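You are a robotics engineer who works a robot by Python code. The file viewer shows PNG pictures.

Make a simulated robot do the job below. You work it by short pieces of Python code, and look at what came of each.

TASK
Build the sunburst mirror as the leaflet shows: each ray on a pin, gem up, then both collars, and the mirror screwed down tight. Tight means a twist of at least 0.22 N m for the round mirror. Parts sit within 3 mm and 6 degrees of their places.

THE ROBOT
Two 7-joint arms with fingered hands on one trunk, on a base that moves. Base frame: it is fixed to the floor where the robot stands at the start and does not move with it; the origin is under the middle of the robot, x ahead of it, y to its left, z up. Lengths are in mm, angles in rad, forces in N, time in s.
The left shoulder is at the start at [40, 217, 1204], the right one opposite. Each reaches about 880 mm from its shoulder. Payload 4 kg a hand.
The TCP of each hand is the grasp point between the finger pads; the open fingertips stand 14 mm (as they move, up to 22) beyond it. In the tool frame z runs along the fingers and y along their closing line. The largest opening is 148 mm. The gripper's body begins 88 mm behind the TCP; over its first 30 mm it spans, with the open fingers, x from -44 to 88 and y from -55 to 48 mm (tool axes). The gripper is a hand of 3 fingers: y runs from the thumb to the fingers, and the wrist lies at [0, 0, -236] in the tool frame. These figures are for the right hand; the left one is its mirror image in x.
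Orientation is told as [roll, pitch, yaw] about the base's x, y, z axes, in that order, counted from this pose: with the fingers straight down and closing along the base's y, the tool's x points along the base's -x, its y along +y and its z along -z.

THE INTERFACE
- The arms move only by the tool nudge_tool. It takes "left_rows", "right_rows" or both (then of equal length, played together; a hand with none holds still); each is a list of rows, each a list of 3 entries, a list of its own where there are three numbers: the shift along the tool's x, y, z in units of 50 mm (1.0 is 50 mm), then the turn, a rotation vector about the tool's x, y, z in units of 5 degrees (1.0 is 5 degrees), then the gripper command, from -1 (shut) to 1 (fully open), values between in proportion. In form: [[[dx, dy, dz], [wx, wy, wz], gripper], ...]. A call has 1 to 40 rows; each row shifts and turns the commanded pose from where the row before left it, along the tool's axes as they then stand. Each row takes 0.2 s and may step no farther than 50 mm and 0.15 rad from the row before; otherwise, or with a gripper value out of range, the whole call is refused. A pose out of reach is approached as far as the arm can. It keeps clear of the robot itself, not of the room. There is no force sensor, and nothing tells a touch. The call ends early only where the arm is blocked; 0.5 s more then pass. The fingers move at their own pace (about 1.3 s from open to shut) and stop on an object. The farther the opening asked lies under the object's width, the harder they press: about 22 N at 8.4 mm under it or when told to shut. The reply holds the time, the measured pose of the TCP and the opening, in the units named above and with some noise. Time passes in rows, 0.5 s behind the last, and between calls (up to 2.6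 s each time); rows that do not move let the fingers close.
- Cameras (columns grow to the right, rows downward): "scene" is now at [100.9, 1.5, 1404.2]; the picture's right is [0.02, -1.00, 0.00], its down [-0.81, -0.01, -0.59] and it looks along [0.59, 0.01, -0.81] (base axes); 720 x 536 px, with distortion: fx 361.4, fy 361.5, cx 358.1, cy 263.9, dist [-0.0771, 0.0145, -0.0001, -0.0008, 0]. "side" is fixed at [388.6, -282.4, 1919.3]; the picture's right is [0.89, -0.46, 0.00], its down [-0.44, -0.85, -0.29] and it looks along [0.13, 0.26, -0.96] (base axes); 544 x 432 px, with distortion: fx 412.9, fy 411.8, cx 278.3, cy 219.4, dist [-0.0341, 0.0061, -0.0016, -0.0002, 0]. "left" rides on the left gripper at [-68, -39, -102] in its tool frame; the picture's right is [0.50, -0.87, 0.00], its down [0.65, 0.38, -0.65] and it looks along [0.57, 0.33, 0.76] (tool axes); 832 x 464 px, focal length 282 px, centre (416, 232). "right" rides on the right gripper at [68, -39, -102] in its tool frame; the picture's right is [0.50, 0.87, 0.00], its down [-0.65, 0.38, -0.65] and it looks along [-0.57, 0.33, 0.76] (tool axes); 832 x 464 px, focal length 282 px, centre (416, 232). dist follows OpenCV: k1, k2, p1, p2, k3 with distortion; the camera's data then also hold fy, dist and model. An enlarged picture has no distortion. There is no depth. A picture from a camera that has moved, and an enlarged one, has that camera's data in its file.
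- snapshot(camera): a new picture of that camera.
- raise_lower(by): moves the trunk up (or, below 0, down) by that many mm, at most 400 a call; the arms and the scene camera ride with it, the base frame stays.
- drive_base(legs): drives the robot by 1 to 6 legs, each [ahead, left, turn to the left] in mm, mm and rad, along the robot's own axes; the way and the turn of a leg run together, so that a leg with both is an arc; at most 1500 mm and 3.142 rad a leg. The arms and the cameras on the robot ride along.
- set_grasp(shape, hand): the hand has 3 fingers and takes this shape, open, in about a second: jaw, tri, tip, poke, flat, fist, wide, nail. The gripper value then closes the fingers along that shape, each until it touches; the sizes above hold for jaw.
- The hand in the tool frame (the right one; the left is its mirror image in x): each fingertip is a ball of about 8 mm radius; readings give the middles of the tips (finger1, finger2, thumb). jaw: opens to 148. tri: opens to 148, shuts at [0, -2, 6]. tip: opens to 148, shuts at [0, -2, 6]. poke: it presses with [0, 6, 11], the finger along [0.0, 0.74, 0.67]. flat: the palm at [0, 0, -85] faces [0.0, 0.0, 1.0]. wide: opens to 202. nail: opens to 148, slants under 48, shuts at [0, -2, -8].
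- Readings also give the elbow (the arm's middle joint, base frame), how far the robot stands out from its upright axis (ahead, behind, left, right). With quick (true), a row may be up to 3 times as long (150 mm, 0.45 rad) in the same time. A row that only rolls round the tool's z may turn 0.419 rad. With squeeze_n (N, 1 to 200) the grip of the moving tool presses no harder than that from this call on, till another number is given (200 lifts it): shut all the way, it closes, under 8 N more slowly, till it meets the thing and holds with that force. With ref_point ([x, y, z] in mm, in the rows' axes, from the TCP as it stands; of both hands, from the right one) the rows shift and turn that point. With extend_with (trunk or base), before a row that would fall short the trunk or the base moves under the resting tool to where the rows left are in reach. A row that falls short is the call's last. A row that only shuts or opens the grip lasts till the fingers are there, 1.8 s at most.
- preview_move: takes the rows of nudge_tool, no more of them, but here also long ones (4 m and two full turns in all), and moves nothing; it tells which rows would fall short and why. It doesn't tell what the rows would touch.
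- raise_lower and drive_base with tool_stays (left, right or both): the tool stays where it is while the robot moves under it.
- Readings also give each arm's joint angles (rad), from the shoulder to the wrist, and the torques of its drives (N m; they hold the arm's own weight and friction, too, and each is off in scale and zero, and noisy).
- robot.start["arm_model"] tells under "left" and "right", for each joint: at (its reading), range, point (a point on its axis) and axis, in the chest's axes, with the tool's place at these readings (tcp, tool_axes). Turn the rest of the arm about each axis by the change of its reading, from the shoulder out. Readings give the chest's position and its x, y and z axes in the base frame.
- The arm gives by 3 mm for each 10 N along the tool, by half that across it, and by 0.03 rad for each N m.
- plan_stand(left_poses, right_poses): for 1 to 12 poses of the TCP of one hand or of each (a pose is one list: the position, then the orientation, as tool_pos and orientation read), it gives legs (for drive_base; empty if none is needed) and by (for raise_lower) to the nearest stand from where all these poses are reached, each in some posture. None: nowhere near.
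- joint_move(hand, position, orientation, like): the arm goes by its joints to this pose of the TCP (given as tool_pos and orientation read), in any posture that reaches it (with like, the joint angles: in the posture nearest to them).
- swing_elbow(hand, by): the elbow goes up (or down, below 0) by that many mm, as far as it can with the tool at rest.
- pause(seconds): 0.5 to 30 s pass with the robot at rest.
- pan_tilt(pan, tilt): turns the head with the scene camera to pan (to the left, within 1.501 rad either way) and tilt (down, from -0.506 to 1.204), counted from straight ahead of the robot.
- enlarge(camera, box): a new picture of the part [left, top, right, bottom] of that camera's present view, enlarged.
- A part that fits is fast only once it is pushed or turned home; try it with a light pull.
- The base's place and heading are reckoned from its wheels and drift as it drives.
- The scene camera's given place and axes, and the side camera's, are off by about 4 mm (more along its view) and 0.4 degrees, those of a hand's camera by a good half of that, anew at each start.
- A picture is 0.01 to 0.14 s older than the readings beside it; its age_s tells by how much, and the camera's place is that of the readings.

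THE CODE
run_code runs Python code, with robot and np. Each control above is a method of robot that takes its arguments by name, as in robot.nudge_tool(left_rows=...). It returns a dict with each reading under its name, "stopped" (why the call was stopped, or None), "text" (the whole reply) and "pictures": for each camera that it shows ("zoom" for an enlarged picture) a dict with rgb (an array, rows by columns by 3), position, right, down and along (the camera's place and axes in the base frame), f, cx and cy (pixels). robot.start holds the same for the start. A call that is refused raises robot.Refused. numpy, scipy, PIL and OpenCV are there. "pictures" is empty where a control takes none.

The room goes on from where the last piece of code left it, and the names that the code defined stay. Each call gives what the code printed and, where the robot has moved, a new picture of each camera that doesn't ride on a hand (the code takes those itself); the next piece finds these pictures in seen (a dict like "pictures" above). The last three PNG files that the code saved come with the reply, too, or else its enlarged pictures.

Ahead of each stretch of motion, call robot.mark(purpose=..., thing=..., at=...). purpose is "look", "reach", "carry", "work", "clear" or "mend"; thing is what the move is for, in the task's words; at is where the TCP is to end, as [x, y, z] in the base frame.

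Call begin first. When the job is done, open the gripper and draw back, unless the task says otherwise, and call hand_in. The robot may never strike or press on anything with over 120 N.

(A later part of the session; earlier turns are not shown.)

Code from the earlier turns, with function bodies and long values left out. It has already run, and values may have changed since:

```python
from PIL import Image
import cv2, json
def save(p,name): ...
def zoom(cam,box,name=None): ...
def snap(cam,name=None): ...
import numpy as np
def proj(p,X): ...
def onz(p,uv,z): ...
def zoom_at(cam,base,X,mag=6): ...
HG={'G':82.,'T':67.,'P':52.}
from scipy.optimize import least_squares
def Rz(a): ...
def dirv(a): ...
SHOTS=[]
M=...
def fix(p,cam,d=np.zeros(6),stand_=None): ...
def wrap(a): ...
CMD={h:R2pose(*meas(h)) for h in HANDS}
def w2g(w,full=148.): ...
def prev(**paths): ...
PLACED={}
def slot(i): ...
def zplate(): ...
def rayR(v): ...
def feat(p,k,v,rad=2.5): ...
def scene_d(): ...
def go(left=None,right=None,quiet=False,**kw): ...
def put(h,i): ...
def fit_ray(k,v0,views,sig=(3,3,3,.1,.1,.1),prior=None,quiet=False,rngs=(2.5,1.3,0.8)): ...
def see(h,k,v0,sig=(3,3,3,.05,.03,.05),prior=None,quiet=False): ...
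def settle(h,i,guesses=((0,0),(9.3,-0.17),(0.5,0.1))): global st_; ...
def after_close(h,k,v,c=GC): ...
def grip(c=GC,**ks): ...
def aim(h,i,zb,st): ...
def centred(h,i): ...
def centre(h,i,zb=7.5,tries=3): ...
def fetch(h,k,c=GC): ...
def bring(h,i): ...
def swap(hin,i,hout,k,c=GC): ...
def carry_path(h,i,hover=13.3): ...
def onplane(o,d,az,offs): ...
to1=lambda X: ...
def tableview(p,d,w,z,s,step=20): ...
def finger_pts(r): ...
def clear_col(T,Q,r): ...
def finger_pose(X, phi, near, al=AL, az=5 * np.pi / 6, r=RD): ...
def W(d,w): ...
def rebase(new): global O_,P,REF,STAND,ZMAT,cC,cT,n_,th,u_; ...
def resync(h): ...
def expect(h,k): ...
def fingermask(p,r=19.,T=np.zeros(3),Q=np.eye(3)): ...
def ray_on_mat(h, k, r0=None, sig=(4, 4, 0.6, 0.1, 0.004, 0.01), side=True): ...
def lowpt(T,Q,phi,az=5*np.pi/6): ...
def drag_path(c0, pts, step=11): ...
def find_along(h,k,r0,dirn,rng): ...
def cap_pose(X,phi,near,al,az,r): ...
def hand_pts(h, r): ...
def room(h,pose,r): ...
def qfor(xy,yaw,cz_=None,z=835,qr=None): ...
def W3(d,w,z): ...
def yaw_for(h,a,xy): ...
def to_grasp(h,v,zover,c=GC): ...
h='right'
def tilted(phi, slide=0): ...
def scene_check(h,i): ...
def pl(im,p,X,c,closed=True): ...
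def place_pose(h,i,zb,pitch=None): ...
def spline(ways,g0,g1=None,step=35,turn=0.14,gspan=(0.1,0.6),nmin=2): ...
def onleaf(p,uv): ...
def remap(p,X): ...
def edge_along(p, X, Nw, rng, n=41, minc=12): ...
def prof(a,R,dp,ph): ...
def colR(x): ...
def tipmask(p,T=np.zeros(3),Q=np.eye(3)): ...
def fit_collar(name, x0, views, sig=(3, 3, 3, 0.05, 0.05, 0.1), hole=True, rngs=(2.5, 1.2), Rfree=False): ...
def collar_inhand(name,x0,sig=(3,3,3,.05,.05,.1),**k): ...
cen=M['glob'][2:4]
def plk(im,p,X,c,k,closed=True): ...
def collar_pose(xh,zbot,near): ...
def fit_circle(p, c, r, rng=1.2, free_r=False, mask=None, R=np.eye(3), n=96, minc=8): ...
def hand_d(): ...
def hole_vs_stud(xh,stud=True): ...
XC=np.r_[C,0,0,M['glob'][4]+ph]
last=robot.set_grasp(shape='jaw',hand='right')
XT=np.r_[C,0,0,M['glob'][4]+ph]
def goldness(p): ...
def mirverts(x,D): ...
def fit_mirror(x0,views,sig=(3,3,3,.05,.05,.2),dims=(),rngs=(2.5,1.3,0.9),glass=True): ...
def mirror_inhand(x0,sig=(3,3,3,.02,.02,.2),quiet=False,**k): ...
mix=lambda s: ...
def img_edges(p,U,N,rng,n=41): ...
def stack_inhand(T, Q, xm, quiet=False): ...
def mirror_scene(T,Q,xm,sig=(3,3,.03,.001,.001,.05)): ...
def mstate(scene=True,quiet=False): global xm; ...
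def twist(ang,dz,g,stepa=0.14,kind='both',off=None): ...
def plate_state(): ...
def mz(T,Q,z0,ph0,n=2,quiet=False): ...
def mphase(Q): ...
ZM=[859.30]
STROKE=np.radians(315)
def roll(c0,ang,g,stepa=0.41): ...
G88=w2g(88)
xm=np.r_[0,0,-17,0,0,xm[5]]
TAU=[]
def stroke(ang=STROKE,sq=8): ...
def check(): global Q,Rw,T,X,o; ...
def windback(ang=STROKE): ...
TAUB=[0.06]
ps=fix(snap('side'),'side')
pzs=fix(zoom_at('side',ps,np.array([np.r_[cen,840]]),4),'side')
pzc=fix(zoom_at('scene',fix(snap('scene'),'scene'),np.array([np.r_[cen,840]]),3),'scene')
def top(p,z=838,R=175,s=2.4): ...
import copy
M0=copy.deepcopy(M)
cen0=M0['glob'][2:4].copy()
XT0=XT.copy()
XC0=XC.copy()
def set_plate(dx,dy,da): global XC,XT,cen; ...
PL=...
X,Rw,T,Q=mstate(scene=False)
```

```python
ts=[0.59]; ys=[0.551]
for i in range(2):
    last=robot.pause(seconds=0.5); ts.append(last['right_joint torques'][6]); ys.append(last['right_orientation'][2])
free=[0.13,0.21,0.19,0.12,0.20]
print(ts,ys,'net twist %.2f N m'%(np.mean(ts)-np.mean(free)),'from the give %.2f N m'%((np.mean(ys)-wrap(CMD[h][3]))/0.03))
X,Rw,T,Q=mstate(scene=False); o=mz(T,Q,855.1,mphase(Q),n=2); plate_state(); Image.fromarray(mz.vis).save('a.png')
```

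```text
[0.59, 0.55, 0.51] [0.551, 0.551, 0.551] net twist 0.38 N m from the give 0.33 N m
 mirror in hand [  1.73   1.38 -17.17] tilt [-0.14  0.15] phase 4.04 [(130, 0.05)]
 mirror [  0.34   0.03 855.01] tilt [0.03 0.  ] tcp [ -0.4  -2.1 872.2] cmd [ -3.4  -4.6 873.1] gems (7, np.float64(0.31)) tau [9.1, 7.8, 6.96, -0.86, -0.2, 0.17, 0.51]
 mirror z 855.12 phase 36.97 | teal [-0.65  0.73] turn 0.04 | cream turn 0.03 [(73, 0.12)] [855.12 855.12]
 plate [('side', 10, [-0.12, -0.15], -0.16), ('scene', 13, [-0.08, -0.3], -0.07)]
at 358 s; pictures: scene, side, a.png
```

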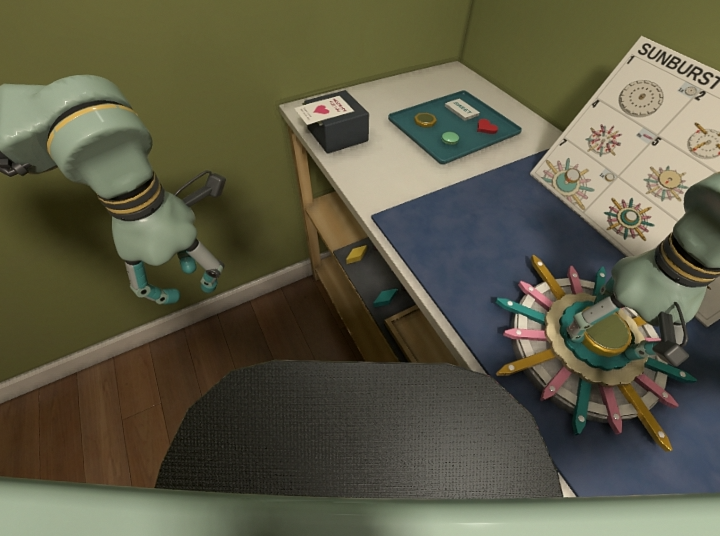

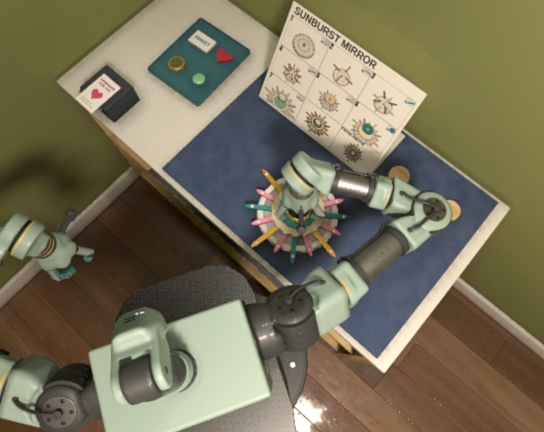

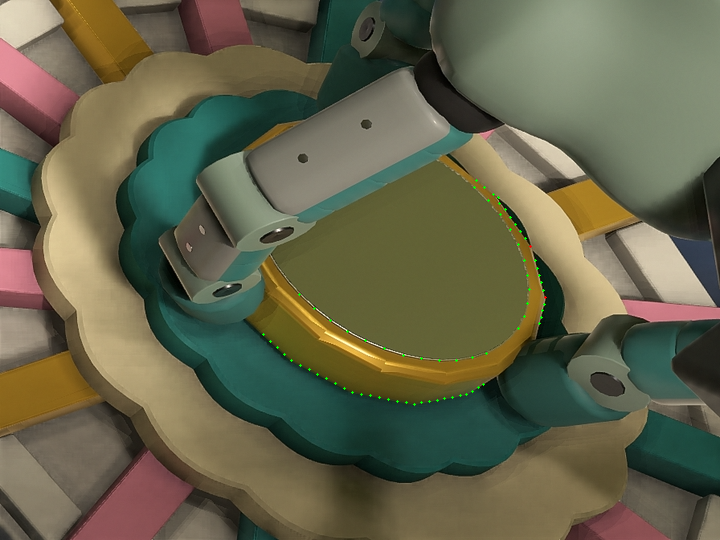

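```python
c0=CMD[h].copy(); G96=w2g(96); end=np.r_[W(215,215),965,c0[3],0,0]
l1=c0+[0,0,6,0,0,0]; l2=c0+[0,0,18,0,0,0]
p=[(c0,G96),(l1,G96),(l2,G96)]+spline([l2,np.r_[W(178,425),918,c0[3:]],np.r_[W(195,330),950,c0[3],0,0],end],G96,1.0,step=38,gspan=(0.1,0.6))
txt=prev(right=p); print(txt,min(room(h,q,82)['leaflet'] for q,g in p)); assert 'every row is in reach' in txt
robot.mark(purpose='clear',thing='mirror',at=end[:3].tolist()); go(right=p)
plate_state()
pzs=fix(zoom_at('side',fix(snap('side'),'side'),np.array([np.r_[cen,840]]),4),'side')
dS=scene_d(); pzc=fix(zoom_at('scene',fix(snap('scene'),'scene'),np.array([np.r_[cen,840]]),3),'scene',dS)
save(pzc,'a.png'); Image.fromarray(cv2.resize(pzs['rgb'],None,fx=1.6,fy=1.6,interpolation=cv2.INTER_CUBIC)).save('b.png')
o=mz(np.array([0,0,3000.]),np.eye(3),855.1,np.radians(36.5),n=2); Image.fromarray(mz.vis).save('c.png')
```

```text
every row is in reach
right fingertips at the last pose, as now bent (base frame): [[683.0, -204.0, 958.0], [744.0, -164.0, 958.0], [745.0, -238.0, 958.0]] 153
right t=362 [ 723.3 -200.6  966.7] yaw 31.0 err [2.  4.4 1.7] [-0.  0. -0.] w 146.8 q [ 1.21  2.18 -1.07  2.39 -1.89  1.89  2.1 ]
 plate [('side', 14, [-0.15, -0.15], -0.15), ('scene', 16, [-0.11, -0.34], -0.08)]
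 mirror z 855.08 phase 34.66 | teal [-0.48  0.47] turn 0.13 | cream turn 0.03 [(173, 0.11)] [855.07 855.08]
at 362 s; pictures: scene, side, a.png, b.png, c.png
```

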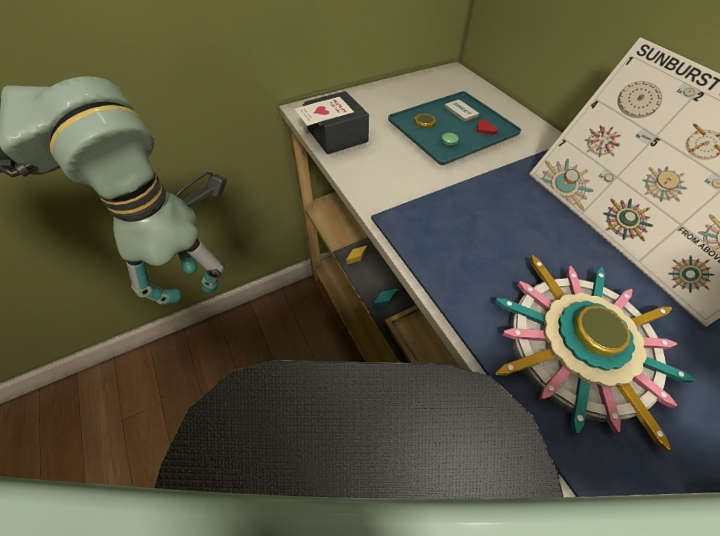

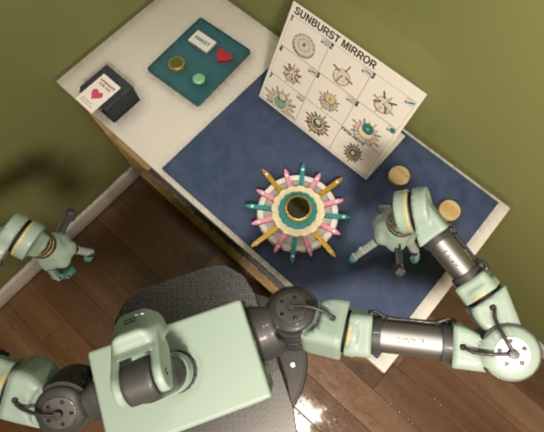

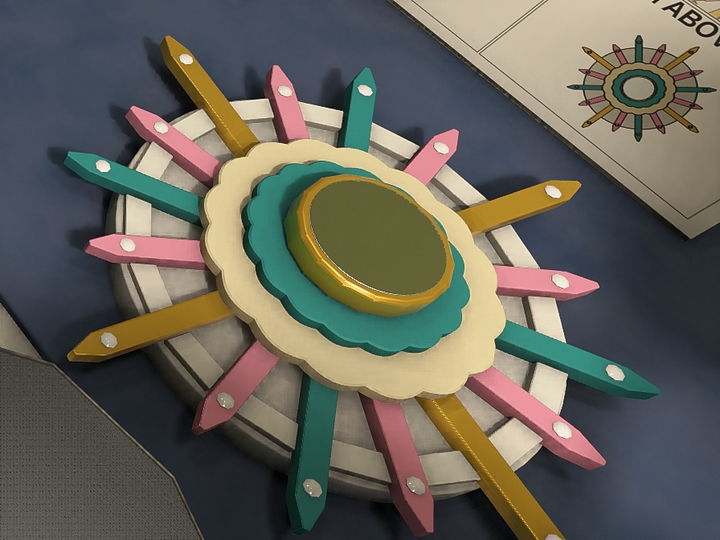

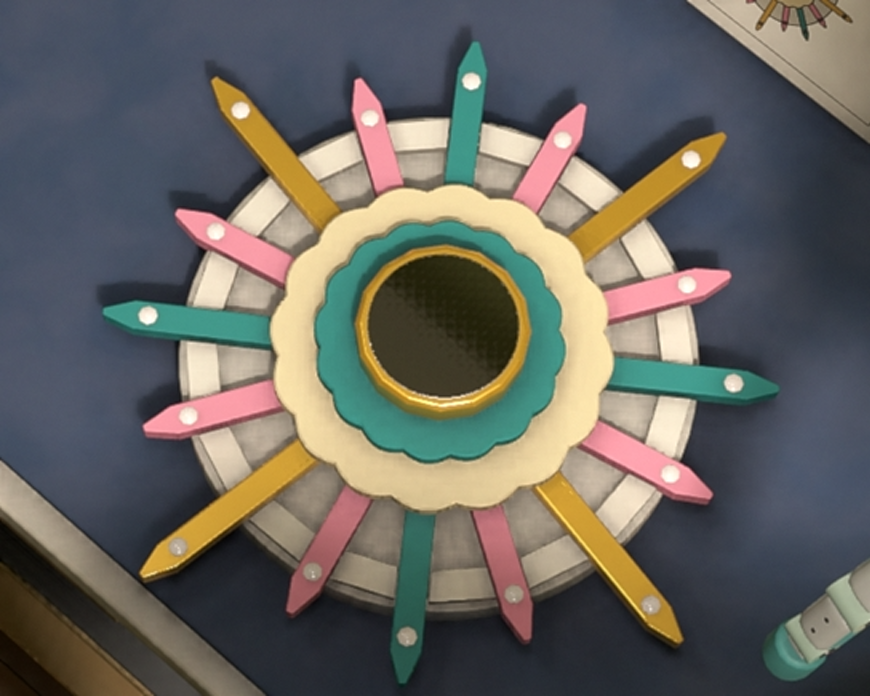

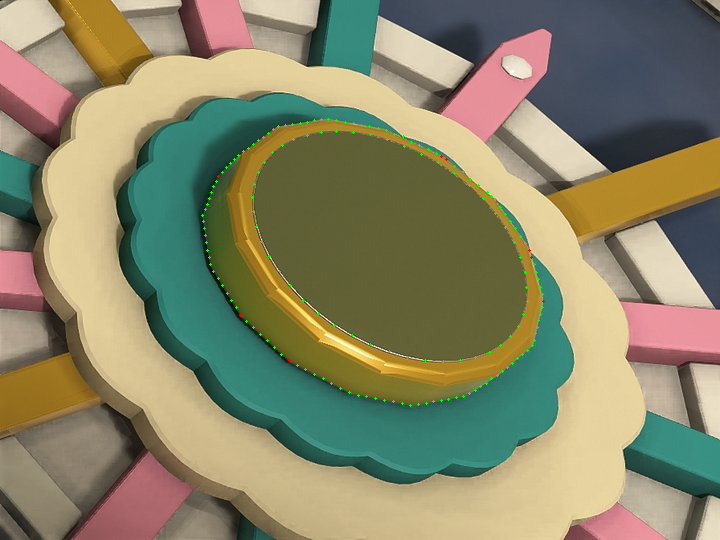

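```python
rows=[]; bS=fix(snap('scene'),'scene'); bD=fix(snap('side'),'side')
for i in range(16):
    k=PLACED[i]; xy,a=slot(i); v0=np.r_[xy,zplate()+9.8,a,0,0]; G=v0[:3]+rayR(v0)@[HG[k[0]],0,M['glob'][1]]; obs=[]
    for cam,b,d in (('scene',bS,dS),('side',bD,np.zeros(6))):
        p=fix(zoom_at(cam,b,np.array([G]),6),cam,d); Og=feat(p,k,v0,3.0)[1]
        if Og is not None: obs.append((p,Og))
    if len(obs)==2:
        r=least_squares(lambda X:np.concatenate([(proj(p,X)[0]-uv)/(p['f']/((X-p['position'])@p['along'])) for p,uv in obs]),G); e=r.x-G
        print(i,k[0],'along %.1f across %.1f up %.1f'%(e[:2]@dirv(a),e[:2]@dirv(a+np.pi/2),e[2]))
    elif obs: e=np.ravel(onz(obs[0][0],obs[0][1],G[2]))-G; print(i,k[0],'(one view) along %.1f across %.1f'%(e[:2]@dirv(a),e[:2]@dirv(a+np.pi/2)))
    else: print(i,'not found')
pr=fix(snap(h),h); save(pr,'r.png')
pq=zoom_at(h,pr,np.array([np.r_[cen,858]]),4); save(pq,'a.png')
```

```text
0 P along -0.5 across -0.3 up 0.0
1 G along 0.2 across 0.4 up -0.3
2 P along 0.1 across -0.4 up -0.2
3 T along -0.5 across -0.4 up -0.3
4 P along -0.1 across -0.4 up -0.2
5 G along -0.6 across -0.5 up -0.4
6 P along -0.6 across 0.3 up -0.3
7 T along -0.1 across -0.3 up -0.4
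8 P along -0.1 across -0.3 up -0.3
9 G (one view) along -0.3 across 0.2
10 P (one view) along 0.4 across 0.6
11 T along -0.0 across -0.2 up 0.7
12 P along -0.1 across -0.6 up 0.3
13 G (one view) along -0.1 across -0.9
14 P along -0.2 across -0.9 up 0.2
15 T along -0.4 across 0.0 up 0.1
at 362 s; pictures: r.png, a.png
```

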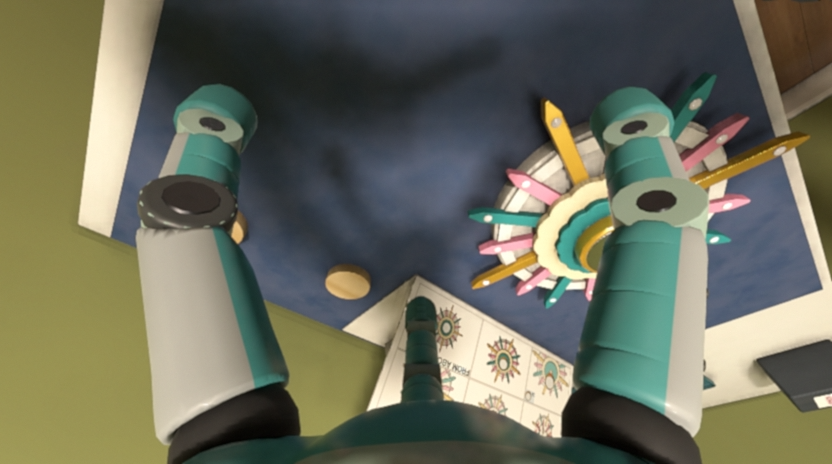

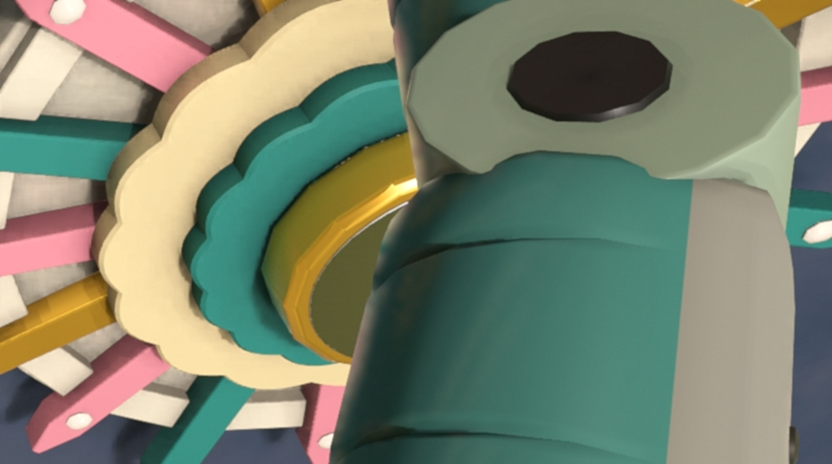

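Request:
hand_in()

```text
Handed in.
```

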